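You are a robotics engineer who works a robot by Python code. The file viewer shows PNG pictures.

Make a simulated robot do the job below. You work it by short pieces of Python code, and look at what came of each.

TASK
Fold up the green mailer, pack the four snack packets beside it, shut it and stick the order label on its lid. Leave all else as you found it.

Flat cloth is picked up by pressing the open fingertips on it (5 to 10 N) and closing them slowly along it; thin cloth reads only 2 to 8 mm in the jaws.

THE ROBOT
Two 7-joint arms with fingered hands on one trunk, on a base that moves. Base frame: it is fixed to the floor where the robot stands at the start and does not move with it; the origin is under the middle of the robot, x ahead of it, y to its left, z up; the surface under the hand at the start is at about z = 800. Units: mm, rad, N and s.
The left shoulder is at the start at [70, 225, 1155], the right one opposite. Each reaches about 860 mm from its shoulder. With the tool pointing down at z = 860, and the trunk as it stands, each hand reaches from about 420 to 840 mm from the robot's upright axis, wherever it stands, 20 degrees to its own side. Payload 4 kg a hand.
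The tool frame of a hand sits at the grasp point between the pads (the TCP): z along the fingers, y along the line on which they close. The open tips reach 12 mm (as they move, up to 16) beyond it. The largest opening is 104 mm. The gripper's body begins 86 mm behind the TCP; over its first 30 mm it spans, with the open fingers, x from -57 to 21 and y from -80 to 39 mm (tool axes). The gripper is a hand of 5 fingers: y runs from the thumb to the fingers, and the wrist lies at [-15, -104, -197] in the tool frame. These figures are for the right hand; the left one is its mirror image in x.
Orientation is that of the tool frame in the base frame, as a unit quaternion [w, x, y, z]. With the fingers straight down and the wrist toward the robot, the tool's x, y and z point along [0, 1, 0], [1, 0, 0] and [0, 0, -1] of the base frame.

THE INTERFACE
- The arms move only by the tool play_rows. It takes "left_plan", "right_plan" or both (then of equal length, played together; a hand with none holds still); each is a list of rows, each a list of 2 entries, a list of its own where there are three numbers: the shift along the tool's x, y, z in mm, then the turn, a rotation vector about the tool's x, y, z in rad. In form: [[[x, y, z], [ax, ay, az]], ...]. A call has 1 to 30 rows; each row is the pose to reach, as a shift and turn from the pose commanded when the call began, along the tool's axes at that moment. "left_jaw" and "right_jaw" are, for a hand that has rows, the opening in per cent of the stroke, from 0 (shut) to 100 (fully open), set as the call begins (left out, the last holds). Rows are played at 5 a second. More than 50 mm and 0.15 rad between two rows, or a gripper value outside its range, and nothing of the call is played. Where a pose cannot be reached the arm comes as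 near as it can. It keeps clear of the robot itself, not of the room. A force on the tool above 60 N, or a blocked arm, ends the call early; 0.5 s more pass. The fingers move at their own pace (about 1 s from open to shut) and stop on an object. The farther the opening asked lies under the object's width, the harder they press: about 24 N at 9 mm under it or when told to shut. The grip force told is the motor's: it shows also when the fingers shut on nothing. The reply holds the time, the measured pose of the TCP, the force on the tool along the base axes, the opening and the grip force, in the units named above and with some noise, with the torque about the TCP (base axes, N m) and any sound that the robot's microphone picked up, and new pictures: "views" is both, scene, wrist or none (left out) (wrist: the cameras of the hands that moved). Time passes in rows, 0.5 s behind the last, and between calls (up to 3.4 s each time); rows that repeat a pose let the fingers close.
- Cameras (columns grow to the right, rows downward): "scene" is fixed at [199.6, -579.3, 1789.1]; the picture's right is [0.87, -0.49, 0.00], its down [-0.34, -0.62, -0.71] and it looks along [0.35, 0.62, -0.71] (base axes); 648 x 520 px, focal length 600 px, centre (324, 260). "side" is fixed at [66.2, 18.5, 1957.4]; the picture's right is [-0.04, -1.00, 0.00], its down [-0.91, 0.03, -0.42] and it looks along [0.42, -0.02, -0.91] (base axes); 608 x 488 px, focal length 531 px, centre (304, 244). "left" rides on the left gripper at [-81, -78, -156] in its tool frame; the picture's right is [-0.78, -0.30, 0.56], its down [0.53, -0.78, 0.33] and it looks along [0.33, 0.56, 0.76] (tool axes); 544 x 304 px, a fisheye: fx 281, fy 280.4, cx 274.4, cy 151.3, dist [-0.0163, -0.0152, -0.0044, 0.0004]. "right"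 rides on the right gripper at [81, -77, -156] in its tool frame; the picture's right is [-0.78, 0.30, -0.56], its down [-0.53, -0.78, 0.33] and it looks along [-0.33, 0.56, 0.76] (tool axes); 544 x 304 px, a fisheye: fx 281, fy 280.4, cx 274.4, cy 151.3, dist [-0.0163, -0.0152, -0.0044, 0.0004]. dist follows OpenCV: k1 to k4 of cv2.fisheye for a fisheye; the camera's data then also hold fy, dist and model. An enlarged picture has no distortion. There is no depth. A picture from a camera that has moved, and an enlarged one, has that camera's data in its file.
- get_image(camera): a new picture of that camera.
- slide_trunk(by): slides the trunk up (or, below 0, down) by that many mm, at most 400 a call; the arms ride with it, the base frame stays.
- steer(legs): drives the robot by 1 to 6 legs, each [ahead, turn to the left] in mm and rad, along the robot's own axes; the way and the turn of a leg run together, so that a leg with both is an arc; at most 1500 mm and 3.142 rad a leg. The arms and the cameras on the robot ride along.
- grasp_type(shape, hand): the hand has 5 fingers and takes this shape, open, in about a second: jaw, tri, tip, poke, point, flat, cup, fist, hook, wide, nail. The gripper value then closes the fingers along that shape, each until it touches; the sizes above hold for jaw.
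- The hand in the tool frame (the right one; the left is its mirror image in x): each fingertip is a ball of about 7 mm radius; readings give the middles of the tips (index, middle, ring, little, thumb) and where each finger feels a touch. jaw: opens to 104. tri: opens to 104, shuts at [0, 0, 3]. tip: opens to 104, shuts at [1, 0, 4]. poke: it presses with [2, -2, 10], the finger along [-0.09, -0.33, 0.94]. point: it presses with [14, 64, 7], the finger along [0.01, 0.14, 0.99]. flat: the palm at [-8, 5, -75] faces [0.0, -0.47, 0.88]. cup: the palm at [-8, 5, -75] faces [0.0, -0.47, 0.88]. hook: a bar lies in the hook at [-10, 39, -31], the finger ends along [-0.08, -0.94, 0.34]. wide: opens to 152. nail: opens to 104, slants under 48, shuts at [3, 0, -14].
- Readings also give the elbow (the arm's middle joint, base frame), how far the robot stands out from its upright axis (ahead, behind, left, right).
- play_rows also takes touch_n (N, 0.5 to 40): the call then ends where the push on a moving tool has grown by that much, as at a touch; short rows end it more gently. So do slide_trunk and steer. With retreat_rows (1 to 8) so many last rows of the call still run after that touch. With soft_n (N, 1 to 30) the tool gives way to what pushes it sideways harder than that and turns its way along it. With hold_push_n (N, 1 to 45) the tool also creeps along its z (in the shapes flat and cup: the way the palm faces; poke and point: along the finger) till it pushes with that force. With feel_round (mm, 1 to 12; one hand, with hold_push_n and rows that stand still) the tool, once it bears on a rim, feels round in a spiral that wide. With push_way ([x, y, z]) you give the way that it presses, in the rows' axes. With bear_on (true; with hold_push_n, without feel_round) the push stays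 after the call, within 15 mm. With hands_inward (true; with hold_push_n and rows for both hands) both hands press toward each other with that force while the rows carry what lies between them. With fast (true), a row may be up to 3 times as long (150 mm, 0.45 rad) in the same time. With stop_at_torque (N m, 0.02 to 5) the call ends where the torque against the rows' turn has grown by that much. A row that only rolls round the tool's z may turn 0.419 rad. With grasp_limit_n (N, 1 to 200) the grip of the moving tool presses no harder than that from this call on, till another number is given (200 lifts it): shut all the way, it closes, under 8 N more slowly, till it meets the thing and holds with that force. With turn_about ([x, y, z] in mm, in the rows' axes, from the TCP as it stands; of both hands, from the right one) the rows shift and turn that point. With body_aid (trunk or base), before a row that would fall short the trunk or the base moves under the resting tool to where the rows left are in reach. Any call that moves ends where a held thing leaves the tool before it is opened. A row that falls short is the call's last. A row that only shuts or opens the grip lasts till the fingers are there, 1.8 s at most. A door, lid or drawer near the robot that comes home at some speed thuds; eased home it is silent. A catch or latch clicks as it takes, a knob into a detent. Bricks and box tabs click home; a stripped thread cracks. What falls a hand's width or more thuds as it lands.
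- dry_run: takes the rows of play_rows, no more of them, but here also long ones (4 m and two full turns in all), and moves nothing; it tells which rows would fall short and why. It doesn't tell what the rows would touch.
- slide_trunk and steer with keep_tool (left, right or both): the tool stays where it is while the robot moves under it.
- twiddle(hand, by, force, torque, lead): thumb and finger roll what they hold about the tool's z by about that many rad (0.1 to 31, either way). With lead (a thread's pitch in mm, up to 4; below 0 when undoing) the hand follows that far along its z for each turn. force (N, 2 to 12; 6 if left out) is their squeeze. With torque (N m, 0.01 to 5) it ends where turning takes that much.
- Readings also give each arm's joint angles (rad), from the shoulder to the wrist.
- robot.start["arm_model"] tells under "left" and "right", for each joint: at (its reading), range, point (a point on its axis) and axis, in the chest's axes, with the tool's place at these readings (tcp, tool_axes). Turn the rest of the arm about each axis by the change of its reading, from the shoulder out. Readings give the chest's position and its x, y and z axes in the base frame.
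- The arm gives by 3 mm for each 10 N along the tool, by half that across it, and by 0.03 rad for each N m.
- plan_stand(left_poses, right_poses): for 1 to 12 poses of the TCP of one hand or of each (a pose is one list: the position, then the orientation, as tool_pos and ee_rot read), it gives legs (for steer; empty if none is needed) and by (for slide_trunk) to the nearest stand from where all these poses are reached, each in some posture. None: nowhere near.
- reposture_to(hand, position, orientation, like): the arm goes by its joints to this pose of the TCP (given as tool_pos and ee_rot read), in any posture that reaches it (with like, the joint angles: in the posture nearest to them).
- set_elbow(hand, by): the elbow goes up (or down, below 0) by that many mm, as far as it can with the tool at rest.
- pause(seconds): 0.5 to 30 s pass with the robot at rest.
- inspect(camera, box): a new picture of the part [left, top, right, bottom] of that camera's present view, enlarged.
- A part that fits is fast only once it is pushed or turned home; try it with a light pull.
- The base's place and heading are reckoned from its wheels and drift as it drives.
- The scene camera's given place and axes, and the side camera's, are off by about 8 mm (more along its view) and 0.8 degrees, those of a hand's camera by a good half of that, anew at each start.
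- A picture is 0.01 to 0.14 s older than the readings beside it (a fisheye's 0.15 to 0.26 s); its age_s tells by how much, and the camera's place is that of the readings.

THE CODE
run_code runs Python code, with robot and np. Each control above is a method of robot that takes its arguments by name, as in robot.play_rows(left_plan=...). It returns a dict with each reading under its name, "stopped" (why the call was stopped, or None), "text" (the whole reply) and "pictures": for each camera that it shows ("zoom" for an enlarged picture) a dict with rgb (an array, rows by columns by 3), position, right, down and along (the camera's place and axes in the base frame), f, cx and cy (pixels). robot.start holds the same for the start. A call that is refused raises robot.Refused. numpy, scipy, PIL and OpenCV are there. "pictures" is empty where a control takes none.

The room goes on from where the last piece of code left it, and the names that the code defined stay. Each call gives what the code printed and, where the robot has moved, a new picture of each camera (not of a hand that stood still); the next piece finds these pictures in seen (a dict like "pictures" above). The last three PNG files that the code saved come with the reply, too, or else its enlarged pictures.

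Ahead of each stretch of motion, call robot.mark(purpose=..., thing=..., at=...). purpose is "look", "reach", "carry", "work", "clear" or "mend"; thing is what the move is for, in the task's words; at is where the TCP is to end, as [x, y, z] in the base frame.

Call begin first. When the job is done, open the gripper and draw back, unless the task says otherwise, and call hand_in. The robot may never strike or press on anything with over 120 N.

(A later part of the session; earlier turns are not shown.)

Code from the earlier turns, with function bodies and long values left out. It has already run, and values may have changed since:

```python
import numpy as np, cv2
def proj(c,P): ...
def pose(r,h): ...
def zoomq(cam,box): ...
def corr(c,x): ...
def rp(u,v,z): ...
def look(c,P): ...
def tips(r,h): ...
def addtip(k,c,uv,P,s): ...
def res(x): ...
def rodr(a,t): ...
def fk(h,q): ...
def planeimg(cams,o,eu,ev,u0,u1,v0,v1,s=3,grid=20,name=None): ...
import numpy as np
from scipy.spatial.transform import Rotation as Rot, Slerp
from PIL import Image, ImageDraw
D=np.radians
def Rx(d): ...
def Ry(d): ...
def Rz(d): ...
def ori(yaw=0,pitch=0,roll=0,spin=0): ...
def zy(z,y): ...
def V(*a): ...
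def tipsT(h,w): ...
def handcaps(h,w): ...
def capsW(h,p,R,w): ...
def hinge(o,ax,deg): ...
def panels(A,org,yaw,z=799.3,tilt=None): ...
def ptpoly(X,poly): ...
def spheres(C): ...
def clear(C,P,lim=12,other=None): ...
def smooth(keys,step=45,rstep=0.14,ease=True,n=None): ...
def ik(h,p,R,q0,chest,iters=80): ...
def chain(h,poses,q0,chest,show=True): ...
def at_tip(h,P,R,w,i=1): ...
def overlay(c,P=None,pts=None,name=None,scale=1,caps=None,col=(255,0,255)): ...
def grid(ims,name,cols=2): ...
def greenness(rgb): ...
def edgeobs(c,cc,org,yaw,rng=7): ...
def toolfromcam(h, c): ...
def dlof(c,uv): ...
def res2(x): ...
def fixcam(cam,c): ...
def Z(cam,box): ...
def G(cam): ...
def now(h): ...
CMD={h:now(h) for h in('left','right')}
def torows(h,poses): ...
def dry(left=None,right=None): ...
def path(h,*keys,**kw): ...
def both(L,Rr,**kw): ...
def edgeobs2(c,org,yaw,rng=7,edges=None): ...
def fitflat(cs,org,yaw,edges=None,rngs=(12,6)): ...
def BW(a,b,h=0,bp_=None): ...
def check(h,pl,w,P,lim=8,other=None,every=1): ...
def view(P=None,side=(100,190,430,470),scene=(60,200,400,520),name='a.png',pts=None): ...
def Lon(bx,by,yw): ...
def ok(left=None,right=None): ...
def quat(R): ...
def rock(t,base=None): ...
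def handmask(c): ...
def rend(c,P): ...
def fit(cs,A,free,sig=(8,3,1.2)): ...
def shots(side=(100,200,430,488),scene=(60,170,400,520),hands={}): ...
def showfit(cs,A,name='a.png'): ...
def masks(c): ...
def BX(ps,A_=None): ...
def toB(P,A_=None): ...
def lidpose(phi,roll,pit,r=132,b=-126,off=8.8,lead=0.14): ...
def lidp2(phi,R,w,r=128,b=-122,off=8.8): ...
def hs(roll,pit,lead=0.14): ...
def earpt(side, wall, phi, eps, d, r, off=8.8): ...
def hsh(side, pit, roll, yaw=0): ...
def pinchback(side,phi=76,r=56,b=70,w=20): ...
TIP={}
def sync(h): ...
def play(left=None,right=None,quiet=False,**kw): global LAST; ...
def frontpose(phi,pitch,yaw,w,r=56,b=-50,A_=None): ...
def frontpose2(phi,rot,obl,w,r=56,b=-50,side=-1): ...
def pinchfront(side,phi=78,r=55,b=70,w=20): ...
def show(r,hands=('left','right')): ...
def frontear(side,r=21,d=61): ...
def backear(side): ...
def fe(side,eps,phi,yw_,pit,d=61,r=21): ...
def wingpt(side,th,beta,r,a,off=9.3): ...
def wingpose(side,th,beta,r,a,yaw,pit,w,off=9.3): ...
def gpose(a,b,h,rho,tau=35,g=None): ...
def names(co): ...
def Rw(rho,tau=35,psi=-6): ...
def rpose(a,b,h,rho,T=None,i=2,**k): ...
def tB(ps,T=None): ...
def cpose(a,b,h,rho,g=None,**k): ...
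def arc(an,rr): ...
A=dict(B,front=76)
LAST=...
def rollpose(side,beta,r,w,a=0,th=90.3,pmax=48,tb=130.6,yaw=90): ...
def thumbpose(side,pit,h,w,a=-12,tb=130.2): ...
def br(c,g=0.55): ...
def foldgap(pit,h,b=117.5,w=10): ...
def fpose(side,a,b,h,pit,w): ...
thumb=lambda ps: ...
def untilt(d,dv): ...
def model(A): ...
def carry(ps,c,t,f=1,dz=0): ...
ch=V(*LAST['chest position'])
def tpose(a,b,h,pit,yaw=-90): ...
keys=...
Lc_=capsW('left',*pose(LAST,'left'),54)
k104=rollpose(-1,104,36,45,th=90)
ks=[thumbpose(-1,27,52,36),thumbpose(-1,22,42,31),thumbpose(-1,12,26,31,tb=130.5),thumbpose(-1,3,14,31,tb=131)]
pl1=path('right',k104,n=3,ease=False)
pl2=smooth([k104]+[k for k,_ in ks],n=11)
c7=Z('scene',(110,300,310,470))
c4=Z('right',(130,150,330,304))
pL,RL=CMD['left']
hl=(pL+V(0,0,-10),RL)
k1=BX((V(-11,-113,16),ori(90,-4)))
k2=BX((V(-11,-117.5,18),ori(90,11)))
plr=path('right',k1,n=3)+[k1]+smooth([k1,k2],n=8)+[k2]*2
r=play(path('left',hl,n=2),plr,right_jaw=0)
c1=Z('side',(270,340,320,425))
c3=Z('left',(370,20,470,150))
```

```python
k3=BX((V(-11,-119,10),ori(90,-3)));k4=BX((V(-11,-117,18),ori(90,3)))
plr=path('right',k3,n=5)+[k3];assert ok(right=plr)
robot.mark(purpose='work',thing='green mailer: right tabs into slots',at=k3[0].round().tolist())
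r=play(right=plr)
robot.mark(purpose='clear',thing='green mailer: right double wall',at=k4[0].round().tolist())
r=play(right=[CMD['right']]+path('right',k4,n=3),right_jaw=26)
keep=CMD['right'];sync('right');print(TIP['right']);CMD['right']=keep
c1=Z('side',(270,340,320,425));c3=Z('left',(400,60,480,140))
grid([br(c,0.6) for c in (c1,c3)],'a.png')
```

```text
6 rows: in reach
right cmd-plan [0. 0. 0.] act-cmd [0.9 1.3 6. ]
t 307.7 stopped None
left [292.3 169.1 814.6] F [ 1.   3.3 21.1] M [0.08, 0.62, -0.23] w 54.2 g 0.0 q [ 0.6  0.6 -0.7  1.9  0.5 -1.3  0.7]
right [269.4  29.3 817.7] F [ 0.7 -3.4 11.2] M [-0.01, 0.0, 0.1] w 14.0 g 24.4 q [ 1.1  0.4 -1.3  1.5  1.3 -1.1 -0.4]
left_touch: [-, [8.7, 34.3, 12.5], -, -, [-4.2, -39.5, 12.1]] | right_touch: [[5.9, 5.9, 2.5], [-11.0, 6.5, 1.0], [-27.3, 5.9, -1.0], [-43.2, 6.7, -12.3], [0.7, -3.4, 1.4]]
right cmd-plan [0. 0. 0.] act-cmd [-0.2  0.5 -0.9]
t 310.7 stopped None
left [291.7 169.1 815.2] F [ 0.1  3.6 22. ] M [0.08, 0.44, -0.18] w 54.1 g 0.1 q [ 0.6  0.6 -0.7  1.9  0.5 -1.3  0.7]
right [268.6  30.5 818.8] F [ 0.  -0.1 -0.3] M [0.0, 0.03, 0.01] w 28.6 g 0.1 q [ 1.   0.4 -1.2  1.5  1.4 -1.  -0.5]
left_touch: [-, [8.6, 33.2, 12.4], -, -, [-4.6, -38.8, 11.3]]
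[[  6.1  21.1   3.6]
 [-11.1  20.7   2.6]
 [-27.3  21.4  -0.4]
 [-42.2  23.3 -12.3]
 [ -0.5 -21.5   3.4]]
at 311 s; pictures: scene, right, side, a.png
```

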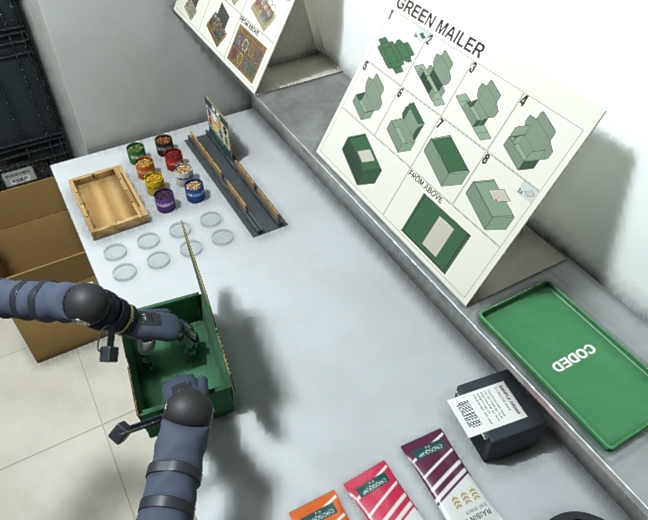

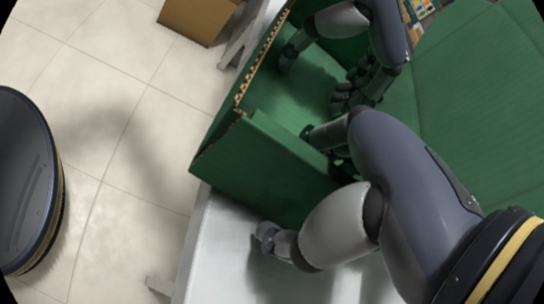

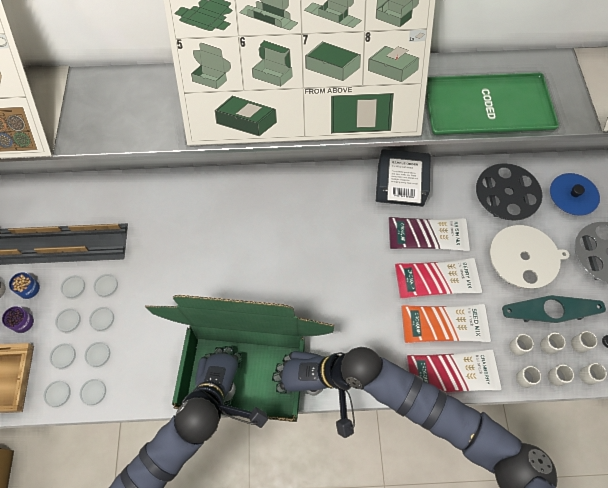

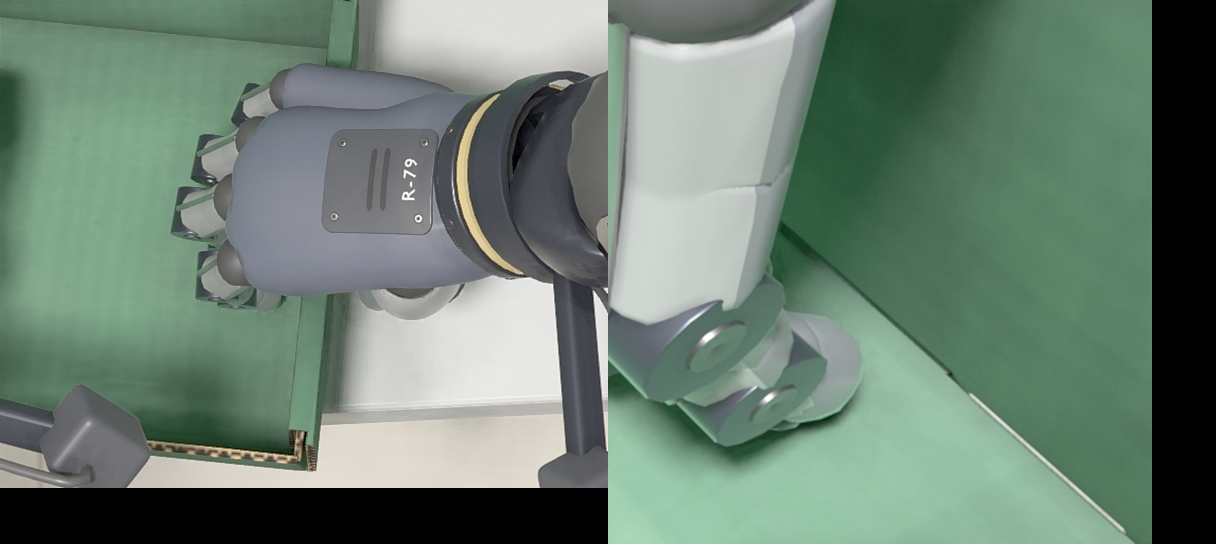

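```python
TR=TIP['right'].copy()
def tposeR(a,b,h,pit,yaw=90):
    R=ori(yaw,pit);return BX((V(a,b,h)-R@((TR[0]+TR[1])/2),R))
u1=BX((V(-9,-116,62),ori(90,5)));u2=tposeR(-2,-97,99,8);u3=tposeR(0,-117.5,97,9);u4=tposeR(0,-117.5,89,9);u5=tposeR(0,-120,72,9)
plr=path('right',u1,u2,u3,step=24)+smooth([u3,u4,u5],n=7)+[u5]
check('right',plr[:-7],28,model(dict(A,outR=90,inR=180,ebR=90,efR=90)),5,Lc_);assert ok(right=plr)
robot.mark(purpose='work',thing='green mailer: right tabs into slots',at=u4[0].round().tolist())
r=play(right=plr)
print(toB(tips(r,'right')))
c1=Z('side',(270,340,320,425));c3=Z('left',(370,20,480,140))
grid([br(c,0.6) for c in (c1,c3)],'a.png')
```

```text
14 rows: in reach
right cmd-plan [0. 0. 0.] act-cmd [-0.3  3.6 15.9]
t 313.6 stopped None
left [290.5 169.7 814.7] F [ 1.5  3.1 19.5] M [0.11, 0.38, -0.14] w 53.5 g 0.0 q [ 0.6  0.6 -0.7  1.9  0.5 -1.3  0.7]
right [273.2   8.5 889.4] F [-2.8 -0.1 22.1] M [0.49, 0.06, 0.07] w 28.0 g 0.1 q [ 1.   0.5 -1.1  1.6  1.5 -1.  -0.5]
left_touch: [-, [9.1, 32.9, 12.5], -, -, [-3.7, -39.1, 11.0]] | right_touch: [[10.2, 22.1, 11.5], [-8.7, 19.1, 12.0], -, -, -] | heard: click, click
[[  -9.1 -116.5   87.4]
 [   7.6 -115.7   87.9]
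 [  23.6 -116.3   91.9]
 [  38.2 -117.4  103.8]
 [  -3.9 -157.5   80.7]]
at 314 s; pictures: scene, right, side, a.png
```

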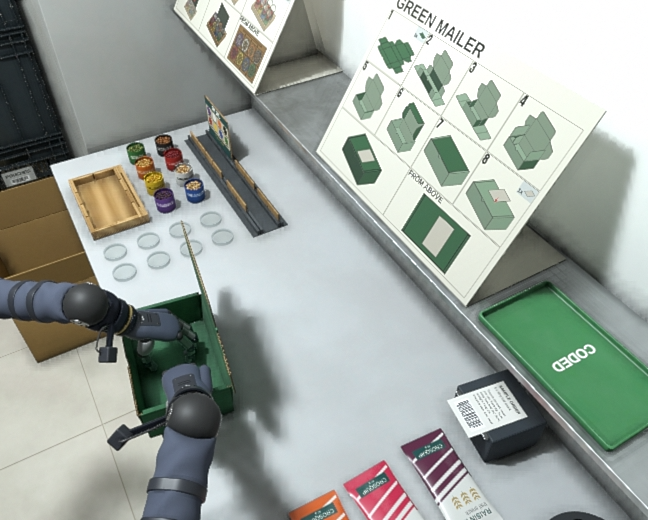

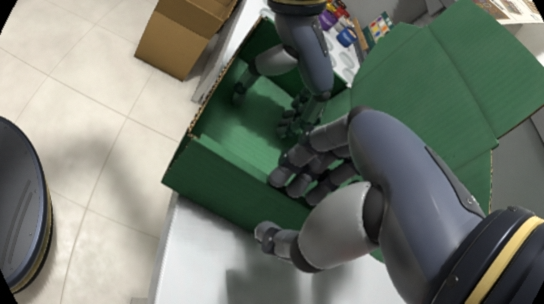

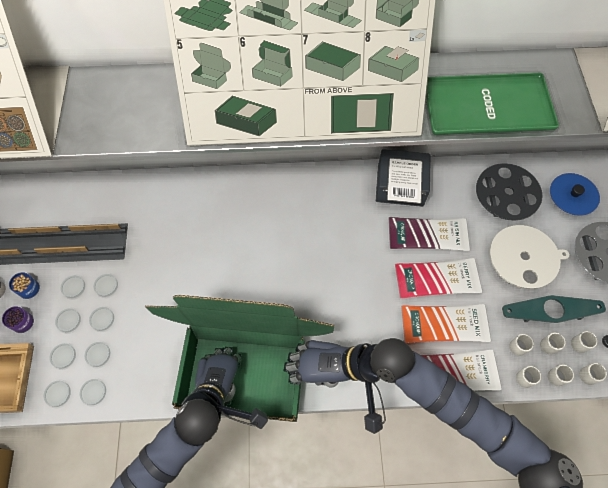

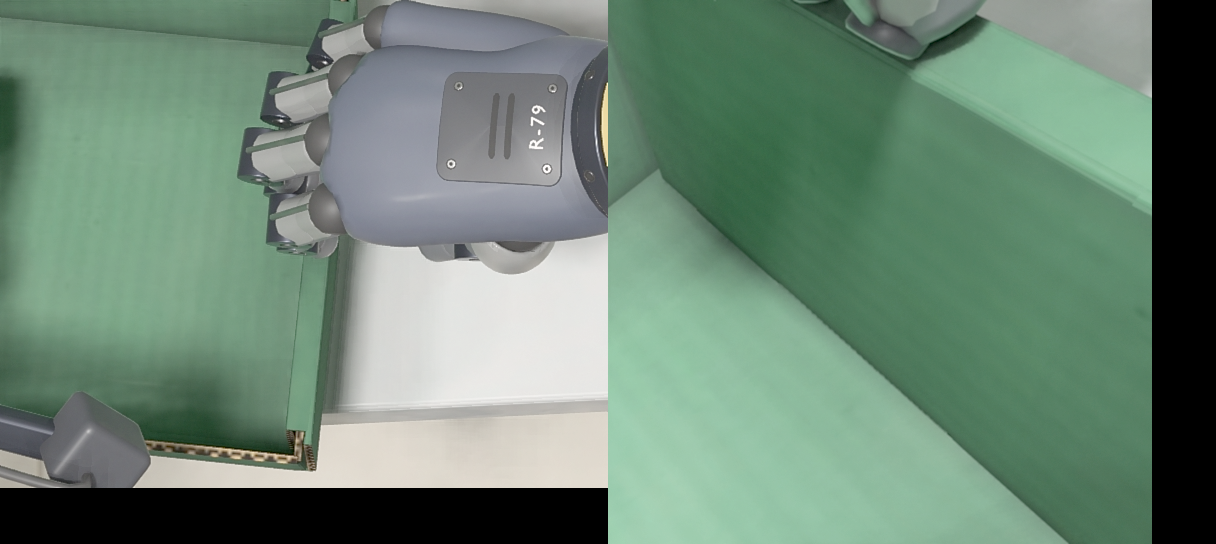

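```python
A.update(outR=90,inR=180,ebR=90,efR=90,front=84,back=84)
c1=Z('side',(380,200,520,400));c2=Z('scene',(280,420,520,520));c3=Z('scene',(390,420,480,500));c4=Z('side',(185,20,425,140))
grid([overlay(c) for c in (c1,c2,c3,c4)],'a.png')
```

```text
at 314 s; pictures: a.png
```

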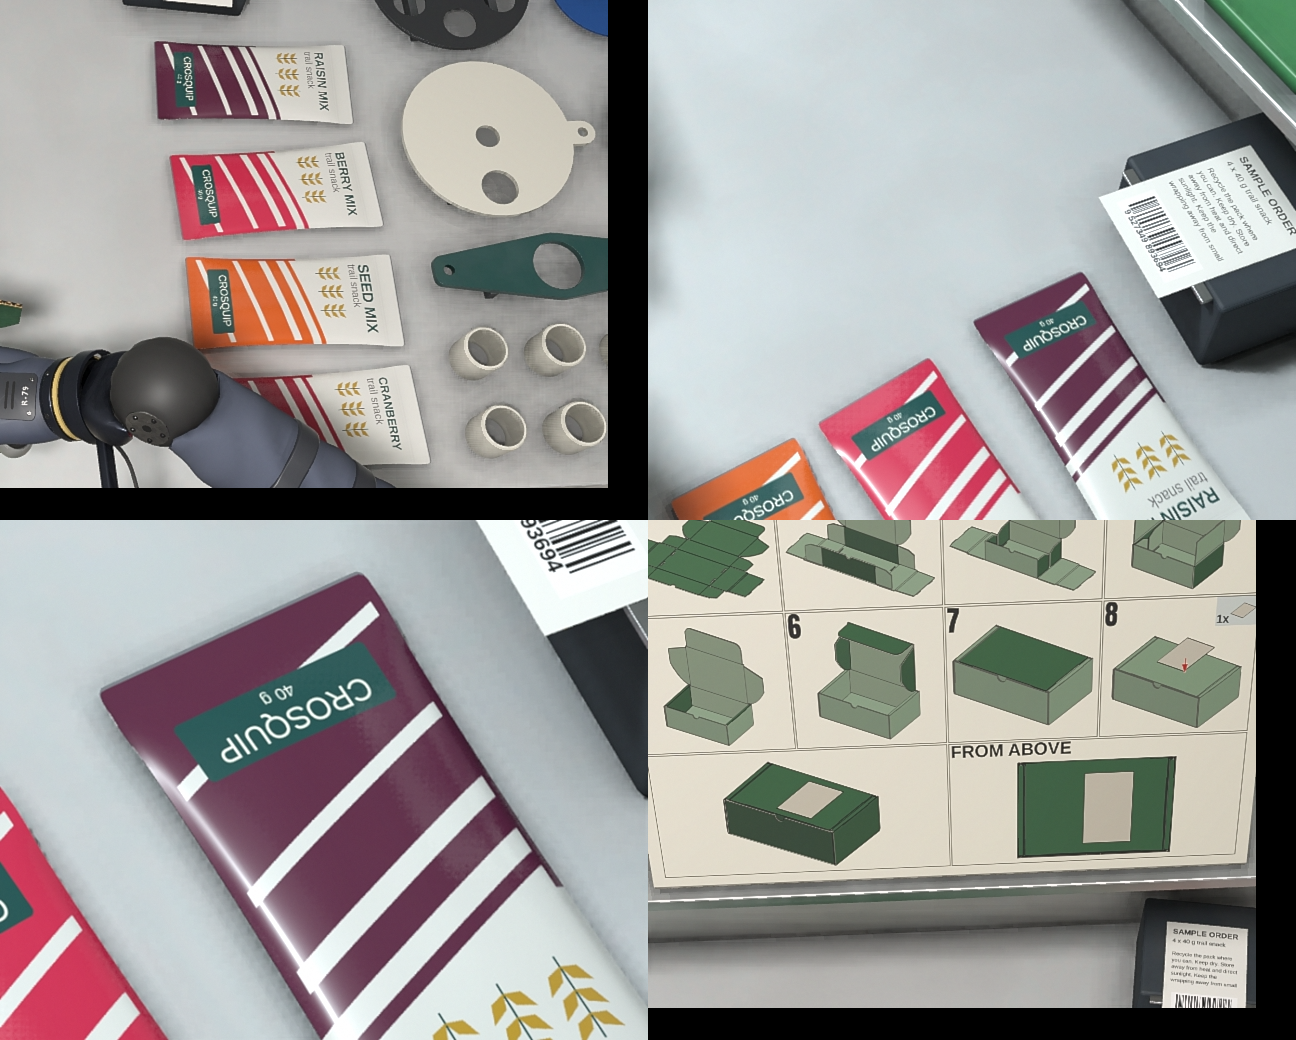

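```python
def ortho(c,x0,x1,y0,y1,z,s=3):
    xs=np.arange(x1,x0,-1/s);ys=np.arange(y1,y0,-1/s);X,Y=np.meshgrid(xs,ys,indexing='ij')
    uv=proj(c,np.stack([X,Y,np.full_like(X,z)],-1).reshape(-1,3)).reshape(*X.shape,2).astype(np.float32)
    return cv2.remap(c['rgb'],uv[...,0],uv[...,1],cv2.INTER_LINEAR)
cS=Z('side',(380,205,490,300));cC=Z('scene',(335,415,505,520))
def sweep(x,y,hx=18,hy=14):
    out=[]
    for z in np.arange(795,835,0.5):
        a=ortho(cS,x-hx,x+hx,y-hy,y+hy,z,2)[...,1].astype(float);b=ortho(cC,x-hx,x+hx,y-hy,y+hy,z,2)[...,1].astype(float)
        out.append((np.corrcoef(a.ravel(),b.ravel())[0,1],z))
    return max(out)
for x,y in((625,-208),(625,-232),(625,-262),(625,-292),(625,-322),(503,-232),(503,-262)): print(x,y,sweep(x,y))
cF=Z('side',(380,205,510,400))
im=Image.fromarray(ortho(cF,230,690,-420,-180,808,2));d=ImageDraw.Draw(im)
for x in range(240,690,20): d.line([(0,(690-x)*2),(8,(690-x)*2)],fill='red');d.text((10,(690-x)*2-5),str(x),fill='red')
for y in range(-420,-180,20): d.line([((-180-y)*2,0),((-180-y)*2,8)],fill='red');d.text(((-180-y)*2-10,10),str(y),fill='red')
im.save('a.png')
```

```text
625 -208 (np.float64(0.9744114716218387), np.float64(810.5))
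625 -232 (np.float64(0.7749213500400871), np.float64(813.0))
625 -262 (np.float64(0.9803558536473463), np.float64(815.5))
625 -292 (np.float64(0.9831370906053234), np.float64(816.5))
625 -322 (np.float64(0.9367043198856995), np.float64(816.0))
503 -232 (np.float64(0.8277628206911778), np.float64(813.0))
503 -262 (np.float64(0.983591929836176), np.float64(815.5))
at 314 s; pictures: a.png
```

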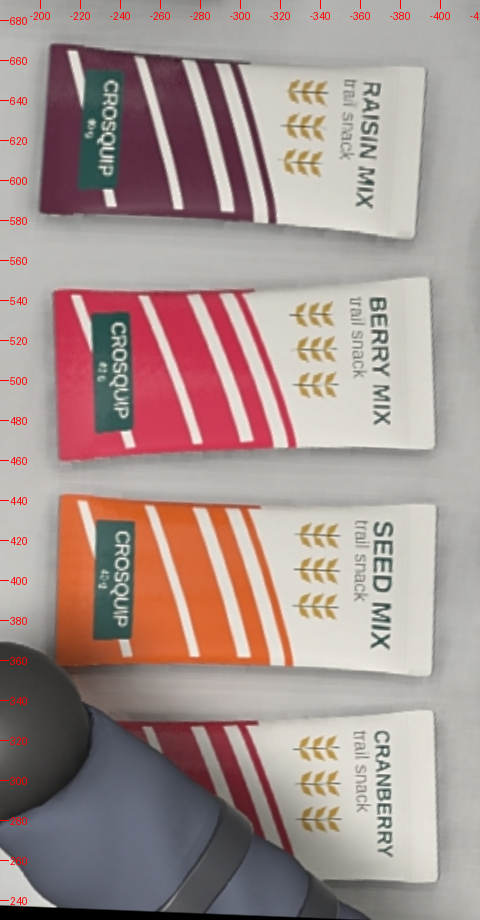

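```python
def lidpt(r,f=0,A_=None):
    a=A_ or A;lam=a['back']+a['lid']
    o=V(76.5+78*np.cos(D(a['back'])),0,78*np.sin(D(a['back'])))
    return o+r*V(np.cos(D(lam)),0,np.sin(D(lam)))+f*V(-np.sin(D(lam)),0,np.cos(D(lam)))
def flappose(side,f,o,r,w=70,yaw=0,pit=10,tcp=False):
    hd='left' if side>0 else 'right';R=hsh(side,pit,0,yaw);P_=lidpt(r,f)+V(0,side*(110+o),0)
    return BX((P_-(R@V(0,0,3) if tcp else R@tipsT(hd,w)[4]),R))
cs=shots();B=fit(cs,dict(A),['x','y','yaw','lid'])
side=-1
fk_=[flappose(side,-20,96,52,yaw=12),flappose(side,-17,47,50,yaw=12),flappose(side,15,48,50,yaw=12),flappose(side,40,44,55,yaw=8),flappose(side,54,26,62,yaw=3),flappose(side,55,2,66)]
p_,R_=CMD['right'];print(toB(p_),[toB(k[0]).round() for k in fk_])
a1=(p_+V(0,-6,34),R_);Rm=Slerp([0,1],Rot.from_matrix([R_,fk_[0][1]]))([0.3,0.75]).as_matrix()
a2=(BX((V(5,-205,122),np.eye(3)))[0],Rm[0]);a3=(BX((V(85,-245,130),np.eye(3)))[0],Rm[1])
plr=path('right',a1,a2,a3,fk_[0],fk_[1]);print(len(plr))
Lc_=capsW('left',*pose(LAST,'left'),54);check('right',plr,70,model(A),10,Lc_)
ok(right=plr)
q=chain('right',[(str(i),k) for i,k in enumerate(plr[::4]+fk_)],V(*LAST['right_joint angles']),ch)
P=model(A);print(toB(P['dustR']).round().tolist())
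```

```text
{'x': 297.6, 'y': 141.4, 'yaw': -7.9, 'lid': 10.8} cost 273
[  -2.5 -141.1   71.8] [array([ 142., -217.,  131.]), array([ 139., -168.,  129.]), array([ 107., -169.,  127.]), array([  83., -162.,  130.]), array([  69., -140.,  137.]), array([  68., -114.,  140.])]
22
4 [272. -28. 919.] ['dustR:palm 7']
5 [272. -39. 921.] ['dustR:l1 9']
21 [410. -43. 931.] ['dustR:t2 3']
22 rows: in reach
0          err    0 0.00 margin j4 0.89 q [ 1.1  0.5 -1.1  1.6  1.5 -1.1 -0.5] elb [  78. -371. 1015.] wr [ 268. -133. 1078.]
1          err    0 0.00 margin j4 0.82 q [ 0.9  0.6 -0.9  1.7  1.5 -1.  -0.4] elb [  45. -399.  990.] wr [ 259. -191. 1072.]
2          err    0 0.00 margin j4 0.74 q [ 0.6  0.6 -0.5  1.8  1.6 -1.  -0.2] elb [ -22. -415.  936.] wr [ 232. -263. 1032.]
3          err    0 0.00 margin j4 0.81 q [ 0.4  0.5 -0.3  1.7  1.5 -0.8  0.1] elb [ -57. -383.  892.] wr [ 227. -302.  986.]
4          err    0 0.00 margin j2 0.86 q [ 0.4  0.5 -0.3  1.6  1.3 -0.5  0.6] elb [ -52. -368.  886.] wr [ 235. -275.  959.]
5          err    0 0.00 margin j2 0.76 q [ 0.4  0.4 -0.4  1.6  0.8 -0.5  1.2] elb [ -38. -335.  878.] wr [ 241. -218.  951.]
6          err    0 0.00 margin j2 0.83 q [ 0.4  0.4 -0.4  1.6  0.9 -0.4  1.2] elb [ -42. -357.  886.] wr [ 237. -239.  952.]
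7          err    0 0.00 margin j2 0.72 q [ 0.5  0.3 -0.5  1.6  0.7 -0.4  1.3] elb [ -30. -321.  878.] wr [ 242. -190.  950.]
8          err    0 0.00 margin j2 0.72 q [ 0.4  0.3 -0.4  1.7  0.6 -0.5  1.3] elb [ -57. -321.  864.] wr [ 210. -187.  948.]
9          err    0 0.00 margin j4 0.74 q [ 0.3  0.4 -0.5  1.8  0.7 -0.5  1.3] elb [ -62. -334.  866.] wr [ 198. -187.  952.]
10         err    0 0.00 margin j4 0.74 q [ 0.4  0.4 -0.5  1.8  0.8 -0.5  1.3] elb [ -49. -341.  875.] wr [ 202. -177.  958.]
11         err    0 0.00 margin j2 0.77 q [ 0.5  0.4 -0.6  1.7  0.8 -0.5  1.3] elb [ -29. -335.  883.] wr [ 214. -158.  962.]
[[85.0, -110.0, 81.0], [84.0, -128.0, 85.0], [84.0, -145.0, 97.0], [82.0, -163.0, 118.0], [81.0, -179.0, 144.0], [77.0, -179.0, 197.0], [76.0, -110.0, 220.0]]
at 314 s; pictures: scene, side, 1036_zoom.png, 1037_zoom.png
```

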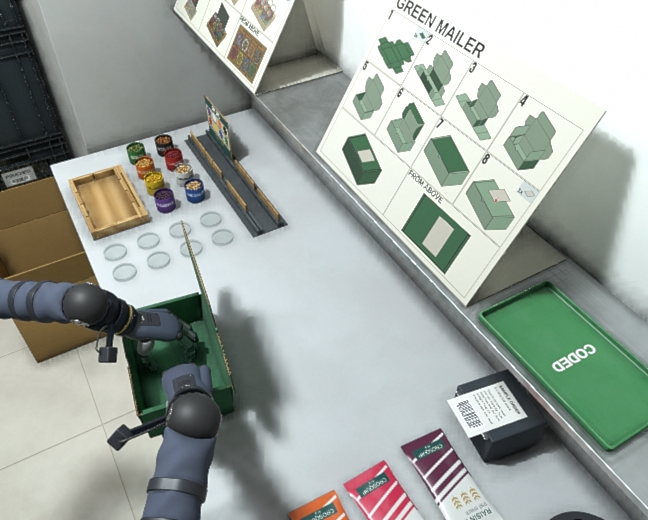

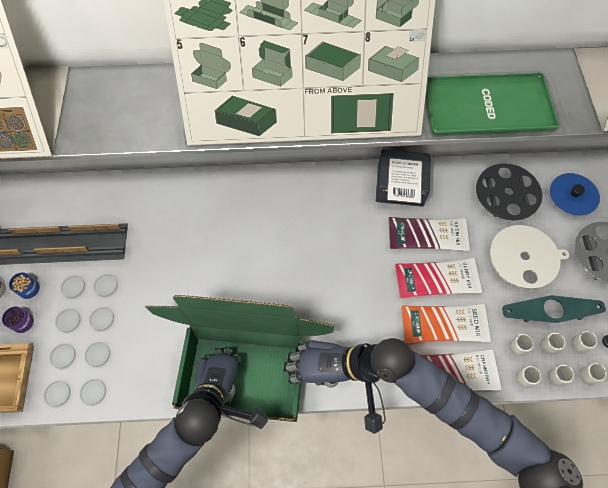

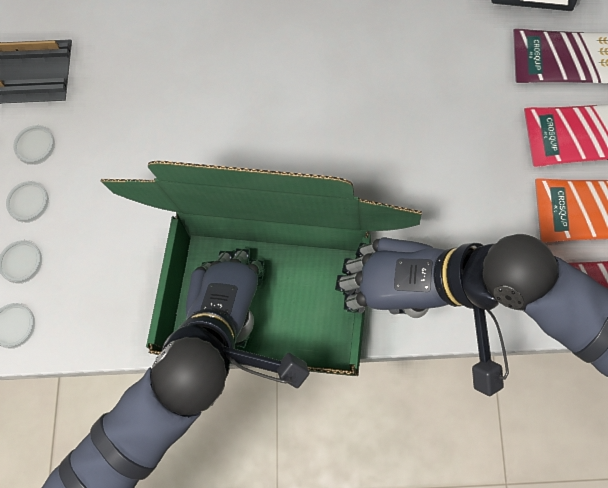

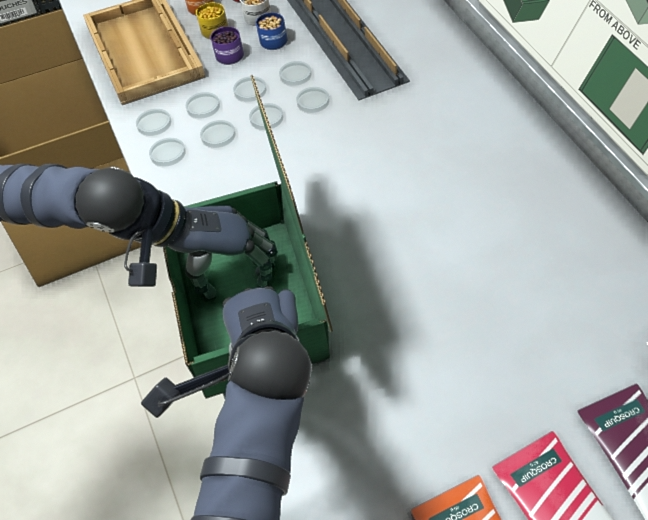

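```python
import inspect as _insp
print(A)
print(len(plr))
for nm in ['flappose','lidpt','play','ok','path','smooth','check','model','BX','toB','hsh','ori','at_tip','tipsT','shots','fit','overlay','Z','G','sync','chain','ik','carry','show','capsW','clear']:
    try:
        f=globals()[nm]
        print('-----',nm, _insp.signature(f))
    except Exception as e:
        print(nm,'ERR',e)
r=robot.get_image(camera='scene'); 
r2=robot.get_image(camera='side')
print(r2['text'])
from PIL import Image
Image.fromarray(r['pictures']['scene']['rgb']).save('s1.png')
Image.fromarray(r2['pictures']['side']['rgb']).save('s2.png')
```

```text
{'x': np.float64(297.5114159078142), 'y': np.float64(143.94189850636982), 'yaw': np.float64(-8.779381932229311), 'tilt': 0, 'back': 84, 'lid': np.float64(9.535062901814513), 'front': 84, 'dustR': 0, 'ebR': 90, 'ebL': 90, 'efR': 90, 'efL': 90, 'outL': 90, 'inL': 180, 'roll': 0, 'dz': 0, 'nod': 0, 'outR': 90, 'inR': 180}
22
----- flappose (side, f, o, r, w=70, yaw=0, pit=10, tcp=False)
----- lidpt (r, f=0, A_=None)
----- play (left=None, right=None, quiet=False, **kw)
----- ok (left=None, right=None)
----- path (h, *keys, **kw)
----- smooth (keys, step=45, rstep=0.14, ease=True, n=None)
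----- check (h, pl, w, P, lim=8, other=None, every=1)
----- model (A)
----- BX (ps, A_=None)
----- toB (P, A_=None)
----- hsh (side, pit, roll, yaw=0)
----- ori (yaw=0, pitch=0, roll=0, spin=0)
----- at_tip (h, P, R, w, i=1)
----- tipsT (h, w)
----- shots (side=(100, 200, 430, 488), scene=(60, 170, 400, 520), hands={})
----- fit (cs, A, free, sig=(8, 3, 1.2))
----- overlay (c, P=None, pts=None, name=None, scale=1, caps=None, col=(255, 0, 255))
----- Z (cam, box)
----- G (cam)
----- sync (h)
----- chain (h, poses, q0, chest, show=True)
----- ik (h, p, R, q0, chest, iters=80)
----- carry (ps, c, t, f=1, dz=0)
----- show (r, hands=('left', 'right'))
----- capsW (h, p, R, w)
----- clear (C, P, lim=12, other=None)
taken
at 314 s; pictures: s1.png, s2.png
```

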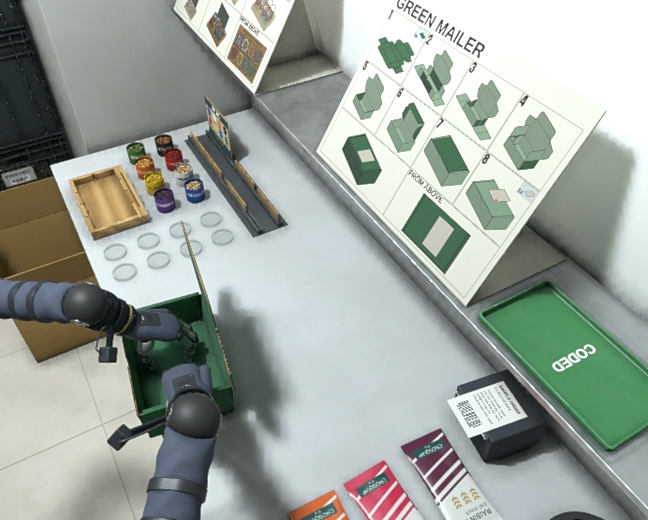

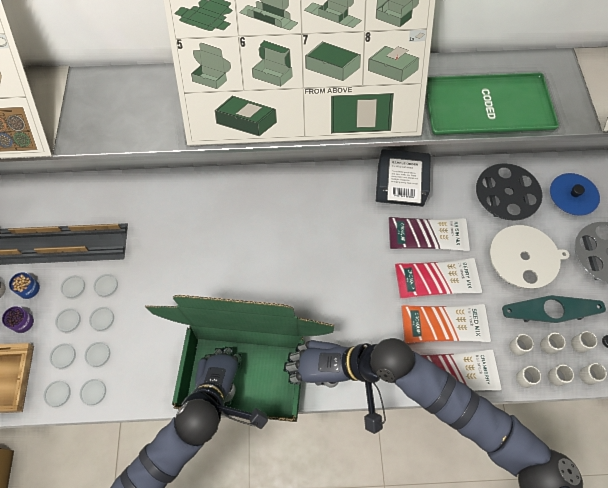

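```python
import dis
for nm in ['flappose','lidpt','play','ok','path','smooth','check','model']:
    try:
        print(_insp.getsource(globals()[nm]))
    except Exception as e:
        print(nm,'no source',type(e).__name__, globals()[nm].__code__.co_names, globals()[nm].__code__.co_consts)
np.set_printoptions(precision=2,suppress=True,linewidth=160)
print(CMD)
for p,R in plr: print(np.round(toB(p),1), np.round(R[:,2],2), np.round(R[:,1],2))
print([ (np.round(toB(p),1)) for p,R in fk_])
P=model(A)
for k,v in P.items(): print(k, np.round(toB(np.array(v)),0).tolist())
```

```text
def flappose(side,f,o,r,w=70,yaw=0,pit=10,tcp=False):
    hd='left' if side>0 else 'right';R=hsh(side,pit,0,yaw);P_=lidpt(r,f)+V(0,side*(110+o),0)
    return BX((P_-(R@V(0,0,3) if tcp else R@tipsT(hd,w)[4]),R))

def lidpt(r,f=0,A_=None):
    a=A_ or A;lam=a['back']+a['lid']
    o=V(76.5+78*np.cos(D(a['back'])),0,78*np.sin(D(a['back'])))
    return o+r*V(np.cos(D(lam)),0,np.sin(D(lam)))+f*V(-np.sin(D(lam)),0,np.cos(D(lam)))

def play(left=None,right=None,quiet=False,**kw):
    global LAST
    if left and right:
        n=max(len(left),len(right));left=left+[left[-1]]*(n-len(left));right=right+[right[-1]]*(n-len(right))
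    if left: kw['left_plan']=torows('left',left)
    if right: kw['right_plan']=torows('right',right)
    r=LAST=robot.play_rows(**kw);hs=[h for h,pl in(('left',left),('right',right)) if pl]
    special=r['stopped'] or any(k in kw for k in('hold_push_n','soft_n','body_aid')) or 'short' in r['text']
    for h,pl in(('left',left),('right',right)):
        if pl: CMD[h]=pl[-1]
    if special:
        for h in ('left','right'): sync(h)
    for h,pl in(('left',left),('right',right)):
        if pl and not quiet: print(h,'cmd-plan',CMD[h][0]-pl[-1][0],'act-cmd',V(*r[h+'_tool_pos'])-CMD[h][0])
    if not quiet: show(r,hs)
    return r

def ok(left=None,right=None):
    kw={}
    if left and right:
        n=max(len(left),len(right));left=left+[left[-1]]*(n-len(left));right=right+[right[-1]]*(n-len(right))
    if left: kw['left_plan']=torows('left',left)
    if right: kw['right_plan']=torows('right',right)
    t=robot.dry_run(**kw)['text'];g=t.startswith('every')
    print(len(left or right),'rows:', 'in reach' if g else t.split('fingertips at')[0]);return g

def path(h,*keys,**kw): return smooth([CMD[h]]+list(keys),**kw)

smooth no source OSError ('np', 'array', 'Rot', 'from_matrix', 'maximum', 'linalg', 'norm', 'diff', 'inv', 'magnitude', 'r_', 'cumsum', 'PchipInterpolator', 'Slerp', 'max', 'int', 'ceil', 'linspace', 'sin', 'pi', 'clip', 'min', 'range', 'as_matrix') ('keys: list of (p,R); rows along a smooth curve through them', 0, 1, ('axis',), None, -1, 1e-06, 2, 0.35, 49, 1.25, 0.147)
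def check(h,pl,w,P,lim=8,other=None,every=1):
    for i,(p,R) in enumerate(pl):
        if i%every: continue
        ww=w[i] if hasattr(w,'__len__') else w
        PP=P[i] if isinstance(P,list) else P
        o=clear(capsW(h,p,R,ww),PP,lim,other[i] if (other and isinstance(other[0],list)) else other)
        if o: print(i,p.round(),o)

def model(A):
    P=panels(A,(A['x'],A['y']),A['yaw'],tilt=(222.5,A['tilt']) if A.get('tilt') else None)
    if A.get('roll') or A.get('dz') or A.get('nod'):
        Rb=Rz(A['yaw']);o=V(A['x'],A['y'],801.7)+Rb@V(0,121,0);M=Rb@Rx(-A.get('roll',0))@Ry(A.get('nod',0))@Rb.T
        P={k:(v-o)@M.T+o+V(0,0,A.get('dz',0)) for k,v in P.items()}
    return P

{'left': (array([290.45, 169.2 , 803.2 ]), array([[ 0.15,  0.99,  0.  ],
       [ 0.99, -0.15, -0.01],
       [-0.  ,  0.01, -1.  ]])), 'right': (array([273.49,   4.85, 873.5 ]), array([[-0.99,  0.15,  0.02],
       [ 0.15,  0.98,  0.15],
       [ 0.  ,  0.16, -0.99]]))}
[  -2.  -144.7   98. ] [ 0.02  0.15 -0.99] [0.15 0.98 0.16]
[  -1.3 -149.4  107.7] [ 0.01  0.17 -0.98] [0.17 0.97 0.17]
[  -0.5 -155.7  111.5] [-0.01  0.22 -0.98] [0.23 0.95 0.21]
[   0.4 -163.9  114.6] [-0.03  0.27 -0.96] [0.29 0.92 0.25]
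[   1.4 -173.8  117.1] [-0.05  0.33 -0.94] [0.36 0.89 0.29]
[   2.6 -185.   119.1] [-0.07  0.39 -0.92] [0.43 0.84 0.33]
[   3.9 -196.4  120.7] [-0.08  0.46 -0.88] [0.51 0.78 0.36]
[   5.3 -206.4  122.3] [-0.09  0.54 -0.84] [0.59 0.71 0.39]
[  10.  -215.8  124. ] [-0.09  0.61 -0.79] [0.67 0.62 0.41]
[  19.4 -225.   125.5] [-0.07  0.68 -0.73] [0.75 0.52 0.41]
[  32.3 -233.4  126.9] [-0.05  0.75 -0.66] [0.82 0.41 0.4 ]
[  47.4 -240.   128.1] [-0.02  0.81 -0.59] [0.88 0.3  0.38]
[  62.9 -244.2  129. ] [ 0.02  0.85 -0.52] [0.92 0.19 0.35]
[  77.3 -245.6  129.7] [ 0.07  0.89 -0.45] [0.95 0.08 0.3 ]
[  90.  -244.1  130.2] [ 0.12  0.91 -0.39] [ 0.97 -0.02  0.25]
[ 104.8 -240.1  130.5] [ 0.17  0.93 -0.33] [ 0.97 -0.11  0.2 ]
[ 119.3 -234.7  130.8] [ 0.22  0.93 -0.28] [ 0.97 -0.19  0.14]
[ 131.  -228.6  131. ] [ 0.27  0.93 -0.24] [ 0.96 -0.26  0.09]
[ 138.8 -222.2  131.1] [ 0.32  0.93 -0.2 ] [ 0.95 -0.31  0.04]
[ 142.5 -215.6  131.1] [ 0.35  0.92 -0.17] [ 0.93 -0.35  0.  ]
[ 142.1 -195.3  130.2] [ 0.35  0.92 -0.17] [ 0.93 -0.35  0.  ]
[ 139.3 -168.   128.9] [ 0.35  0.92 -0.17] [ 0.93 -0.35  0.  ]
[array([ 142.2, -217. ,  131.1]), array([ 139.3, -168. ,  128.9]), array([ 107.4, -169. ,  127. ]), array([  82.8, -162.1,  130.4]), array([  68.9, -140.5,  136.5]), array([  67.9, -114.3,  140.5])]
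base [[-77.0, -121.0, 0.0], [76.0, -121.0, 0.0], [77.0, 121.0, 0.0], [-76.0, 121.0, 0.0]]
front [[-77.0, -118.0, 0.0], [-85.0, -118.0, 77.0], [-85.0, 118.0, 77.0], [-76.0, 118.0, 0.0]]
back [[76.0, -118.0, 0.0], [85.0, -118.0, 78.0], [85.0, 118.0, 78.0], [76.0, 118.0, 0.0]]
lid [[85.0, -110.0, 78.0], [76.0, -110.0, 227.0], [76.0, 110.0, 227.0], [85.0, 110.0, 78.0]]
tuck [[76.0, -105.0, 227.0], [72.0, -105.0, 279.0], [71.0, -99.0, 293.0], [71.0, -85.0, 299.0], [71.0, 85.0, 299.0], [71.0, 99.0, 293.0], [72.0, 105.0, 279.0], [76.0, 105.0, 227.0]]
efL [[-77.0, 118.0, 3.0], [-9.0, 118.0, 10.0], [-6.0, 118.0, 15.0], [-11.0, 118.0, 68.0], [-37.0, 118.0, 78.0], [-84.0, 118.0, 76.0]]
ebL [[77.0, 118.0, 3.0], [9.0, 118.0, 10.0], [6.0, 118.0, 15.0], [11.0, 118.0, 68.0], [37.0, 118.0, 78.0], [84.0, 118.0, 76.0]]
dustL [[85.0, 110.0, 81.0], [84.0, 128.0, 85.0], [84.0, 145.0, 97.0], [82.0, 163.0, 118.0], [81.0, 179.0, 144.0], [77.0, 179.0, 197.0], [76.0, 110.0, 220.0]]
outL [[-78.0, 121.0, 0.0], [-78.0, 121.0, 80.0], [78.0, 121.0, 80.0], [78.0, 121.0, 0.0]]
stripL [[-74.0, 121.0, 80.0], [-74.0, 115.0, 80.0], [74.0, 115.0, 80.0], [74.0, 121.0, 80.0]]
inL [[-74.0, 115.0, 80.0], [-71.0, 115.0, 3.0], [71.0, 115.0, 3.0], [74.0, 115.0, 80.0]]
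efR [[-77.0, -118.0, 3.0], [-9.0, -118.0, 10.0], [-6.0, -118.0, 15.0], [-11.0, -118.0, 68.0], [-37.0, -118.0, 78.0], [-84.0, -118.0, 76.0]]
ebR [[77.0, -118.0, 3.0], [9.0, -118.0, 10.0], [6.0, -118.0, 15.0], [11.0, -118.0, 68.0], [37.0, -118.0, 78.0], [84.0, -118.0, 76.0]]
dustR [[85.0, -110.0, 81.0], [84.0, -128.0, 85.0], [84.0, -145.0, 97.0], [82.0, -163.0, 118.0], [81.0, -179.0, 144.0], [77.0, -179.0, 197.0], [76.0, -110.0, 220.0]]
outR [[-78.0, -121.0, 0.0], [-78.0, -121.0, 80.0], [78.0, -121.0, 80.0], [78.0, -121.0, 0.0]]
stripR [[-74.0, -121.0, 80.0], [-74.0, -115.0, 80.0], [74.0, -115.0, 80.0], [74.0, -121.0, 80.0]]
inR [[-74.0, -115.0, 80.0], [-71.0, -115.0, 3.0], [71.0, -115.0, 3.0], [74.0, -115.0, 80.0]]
at 314 s; pictures: none, as the robot has not moved
```

```python
robot.mark(purpose='reach',thing='right dust flap of the green mailer',at=plr[-1][0].tolist())
r=play(right=plr,right_jaw=67)
cs=shots(side=(120,250,420,450),scene=(80,190,340,480))
```

```text
right cmd-plan [0. 0. 0.] act-cmd [ 0.36 -0.64  2.17]
t 318.7 stopped None
left [292.9 168.9 814.6] F [ 0.7  3.2 22. ] M [0.08, 0.59, -0.09] w 54.0 g 0.1 q [ 0.59  0.65 -0.75  1.9   0.49 -1.33  0.66]
right [409.9 -44.  932.8] F [-0.1 -0.1 -0.5] M [-0.01, -0.02, 0.02] w 69.3 g 0.0 q [ 0.47  0.34 -0.5   1.59  0.66 -0.42  1.33]
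left_touch: [-, [9.4, 32.7, 12.6], -, -, [-4.0, -39.0, 12.5]]
at 319 s; pictures: scene, right, side, 1043_zoom.png, 1044_zoom.png
```

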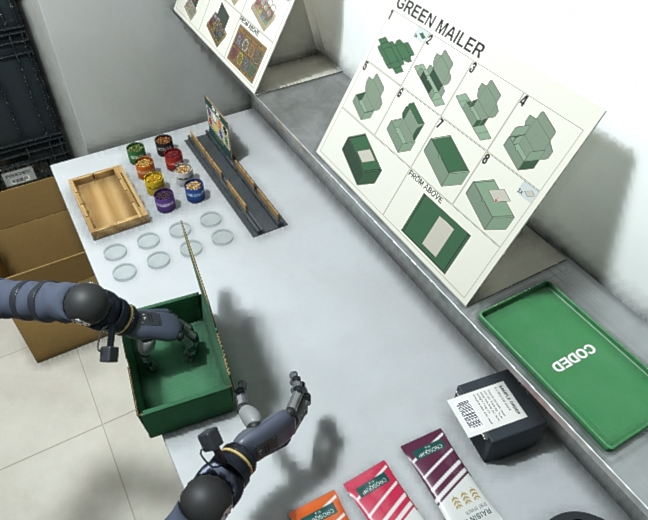

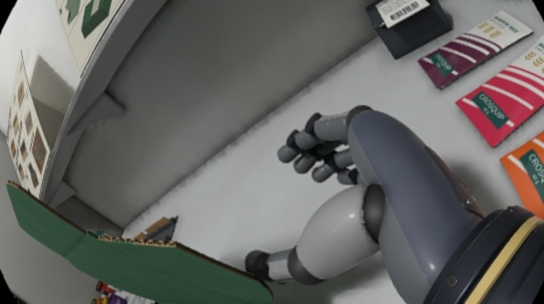

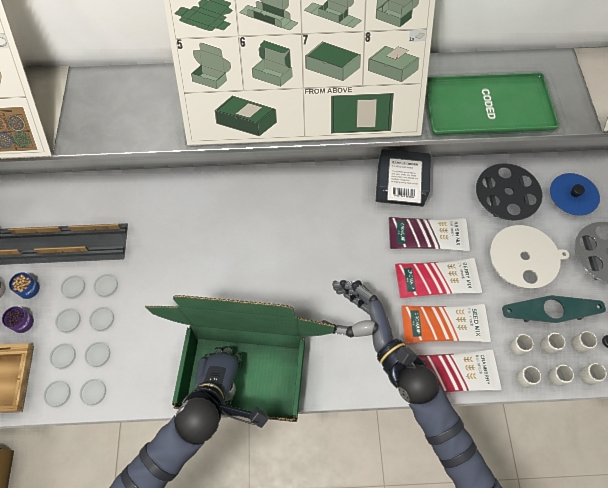

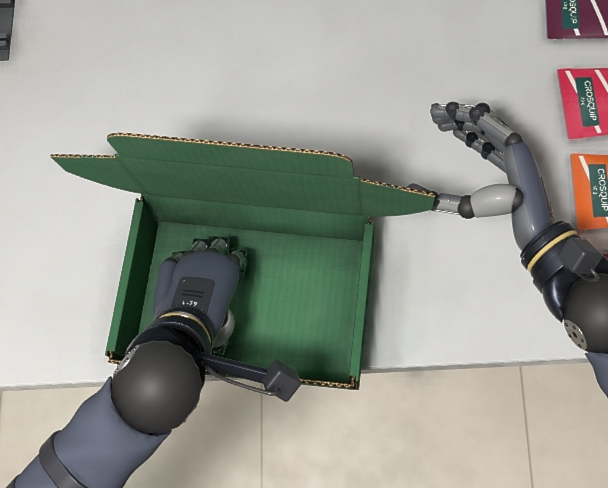

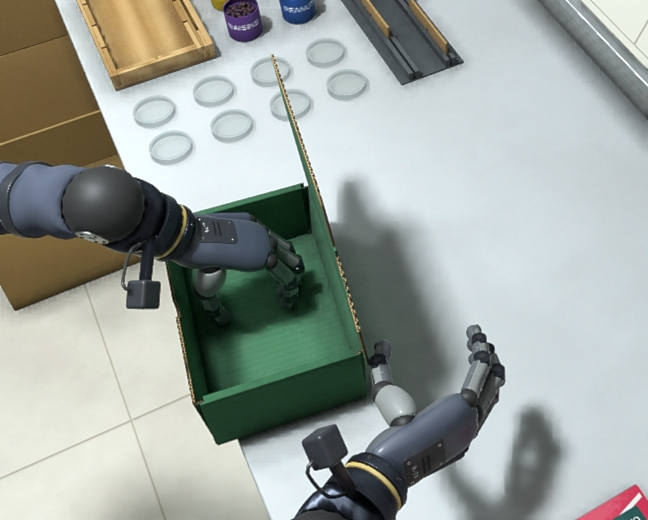

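```python
pl=path('right',*fk_[2:],step=14,rstep=0.1)
print(len(pl))
for p,R in pl: print(np.round(toB(p+R@tipsT('right',70)[4]),0), np.round(toB(p+R@tipsT('right',70)[1]),0))
if ok(right=pl):
    robot.mark(purpose='work',thing='right dust flap of the green mailer',at=pl[-1][0].tolist())
    r=play(right=pl)
    cs=shots(side=(120,250,420,450),scene=(80,190,340,480))
```

```text
9
[  90. -158.  127.] [ 172. -176.  116.]
[  80. -158.  127.] [ 162. -176.  116.]
[  67. -158.  127.] [ 149. -176.  115.]
[  51. -157.  128.] [ 134. -171.  117.]
[  37. -151.  131.] [ 121. -162.  120.]
[  28. -140.  135.] [ 112. -146.  124.]
[  26. -129.  138.] [ 110. -132.  126.]
[  25. -120.  139.] [ 109. -122.  128.]
[  26. -112.  140.] [ 110. -112.  129.]
9 rows: in reach
right cmd-plan [0. 0. 0.] act-cmd [-0.32 -0.83 -0.26]
t 321.0 stopped None
left [292.9 168.6 814.3] F [-0.5  2.8 21.4] M [0.14, 0.49, -0.11] w 53.9 g 0.0 q [ 0.59  0.65 -0.75  1.9   0.49 -1.33  0.66]
right [346.8  19.8 941.9] F [-0.1 -2.5  1. ] M [-0.01, -0.01, 0.08] w 70.8 g 0.1 q [ 0.48  0.38 -0.63  1.71  0.8  -0.44  1.26]
left_touch: [-, [9.6, 33.2, 11.9], -, -, [-3.9, -39.1, 10.7]] | right_touch: [-, -, -, -, [4.5, -51.7, 10.8]]
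at 321 s; pictures: scene, right, side, 1048_zoom.png, 1049_zoom.png
```

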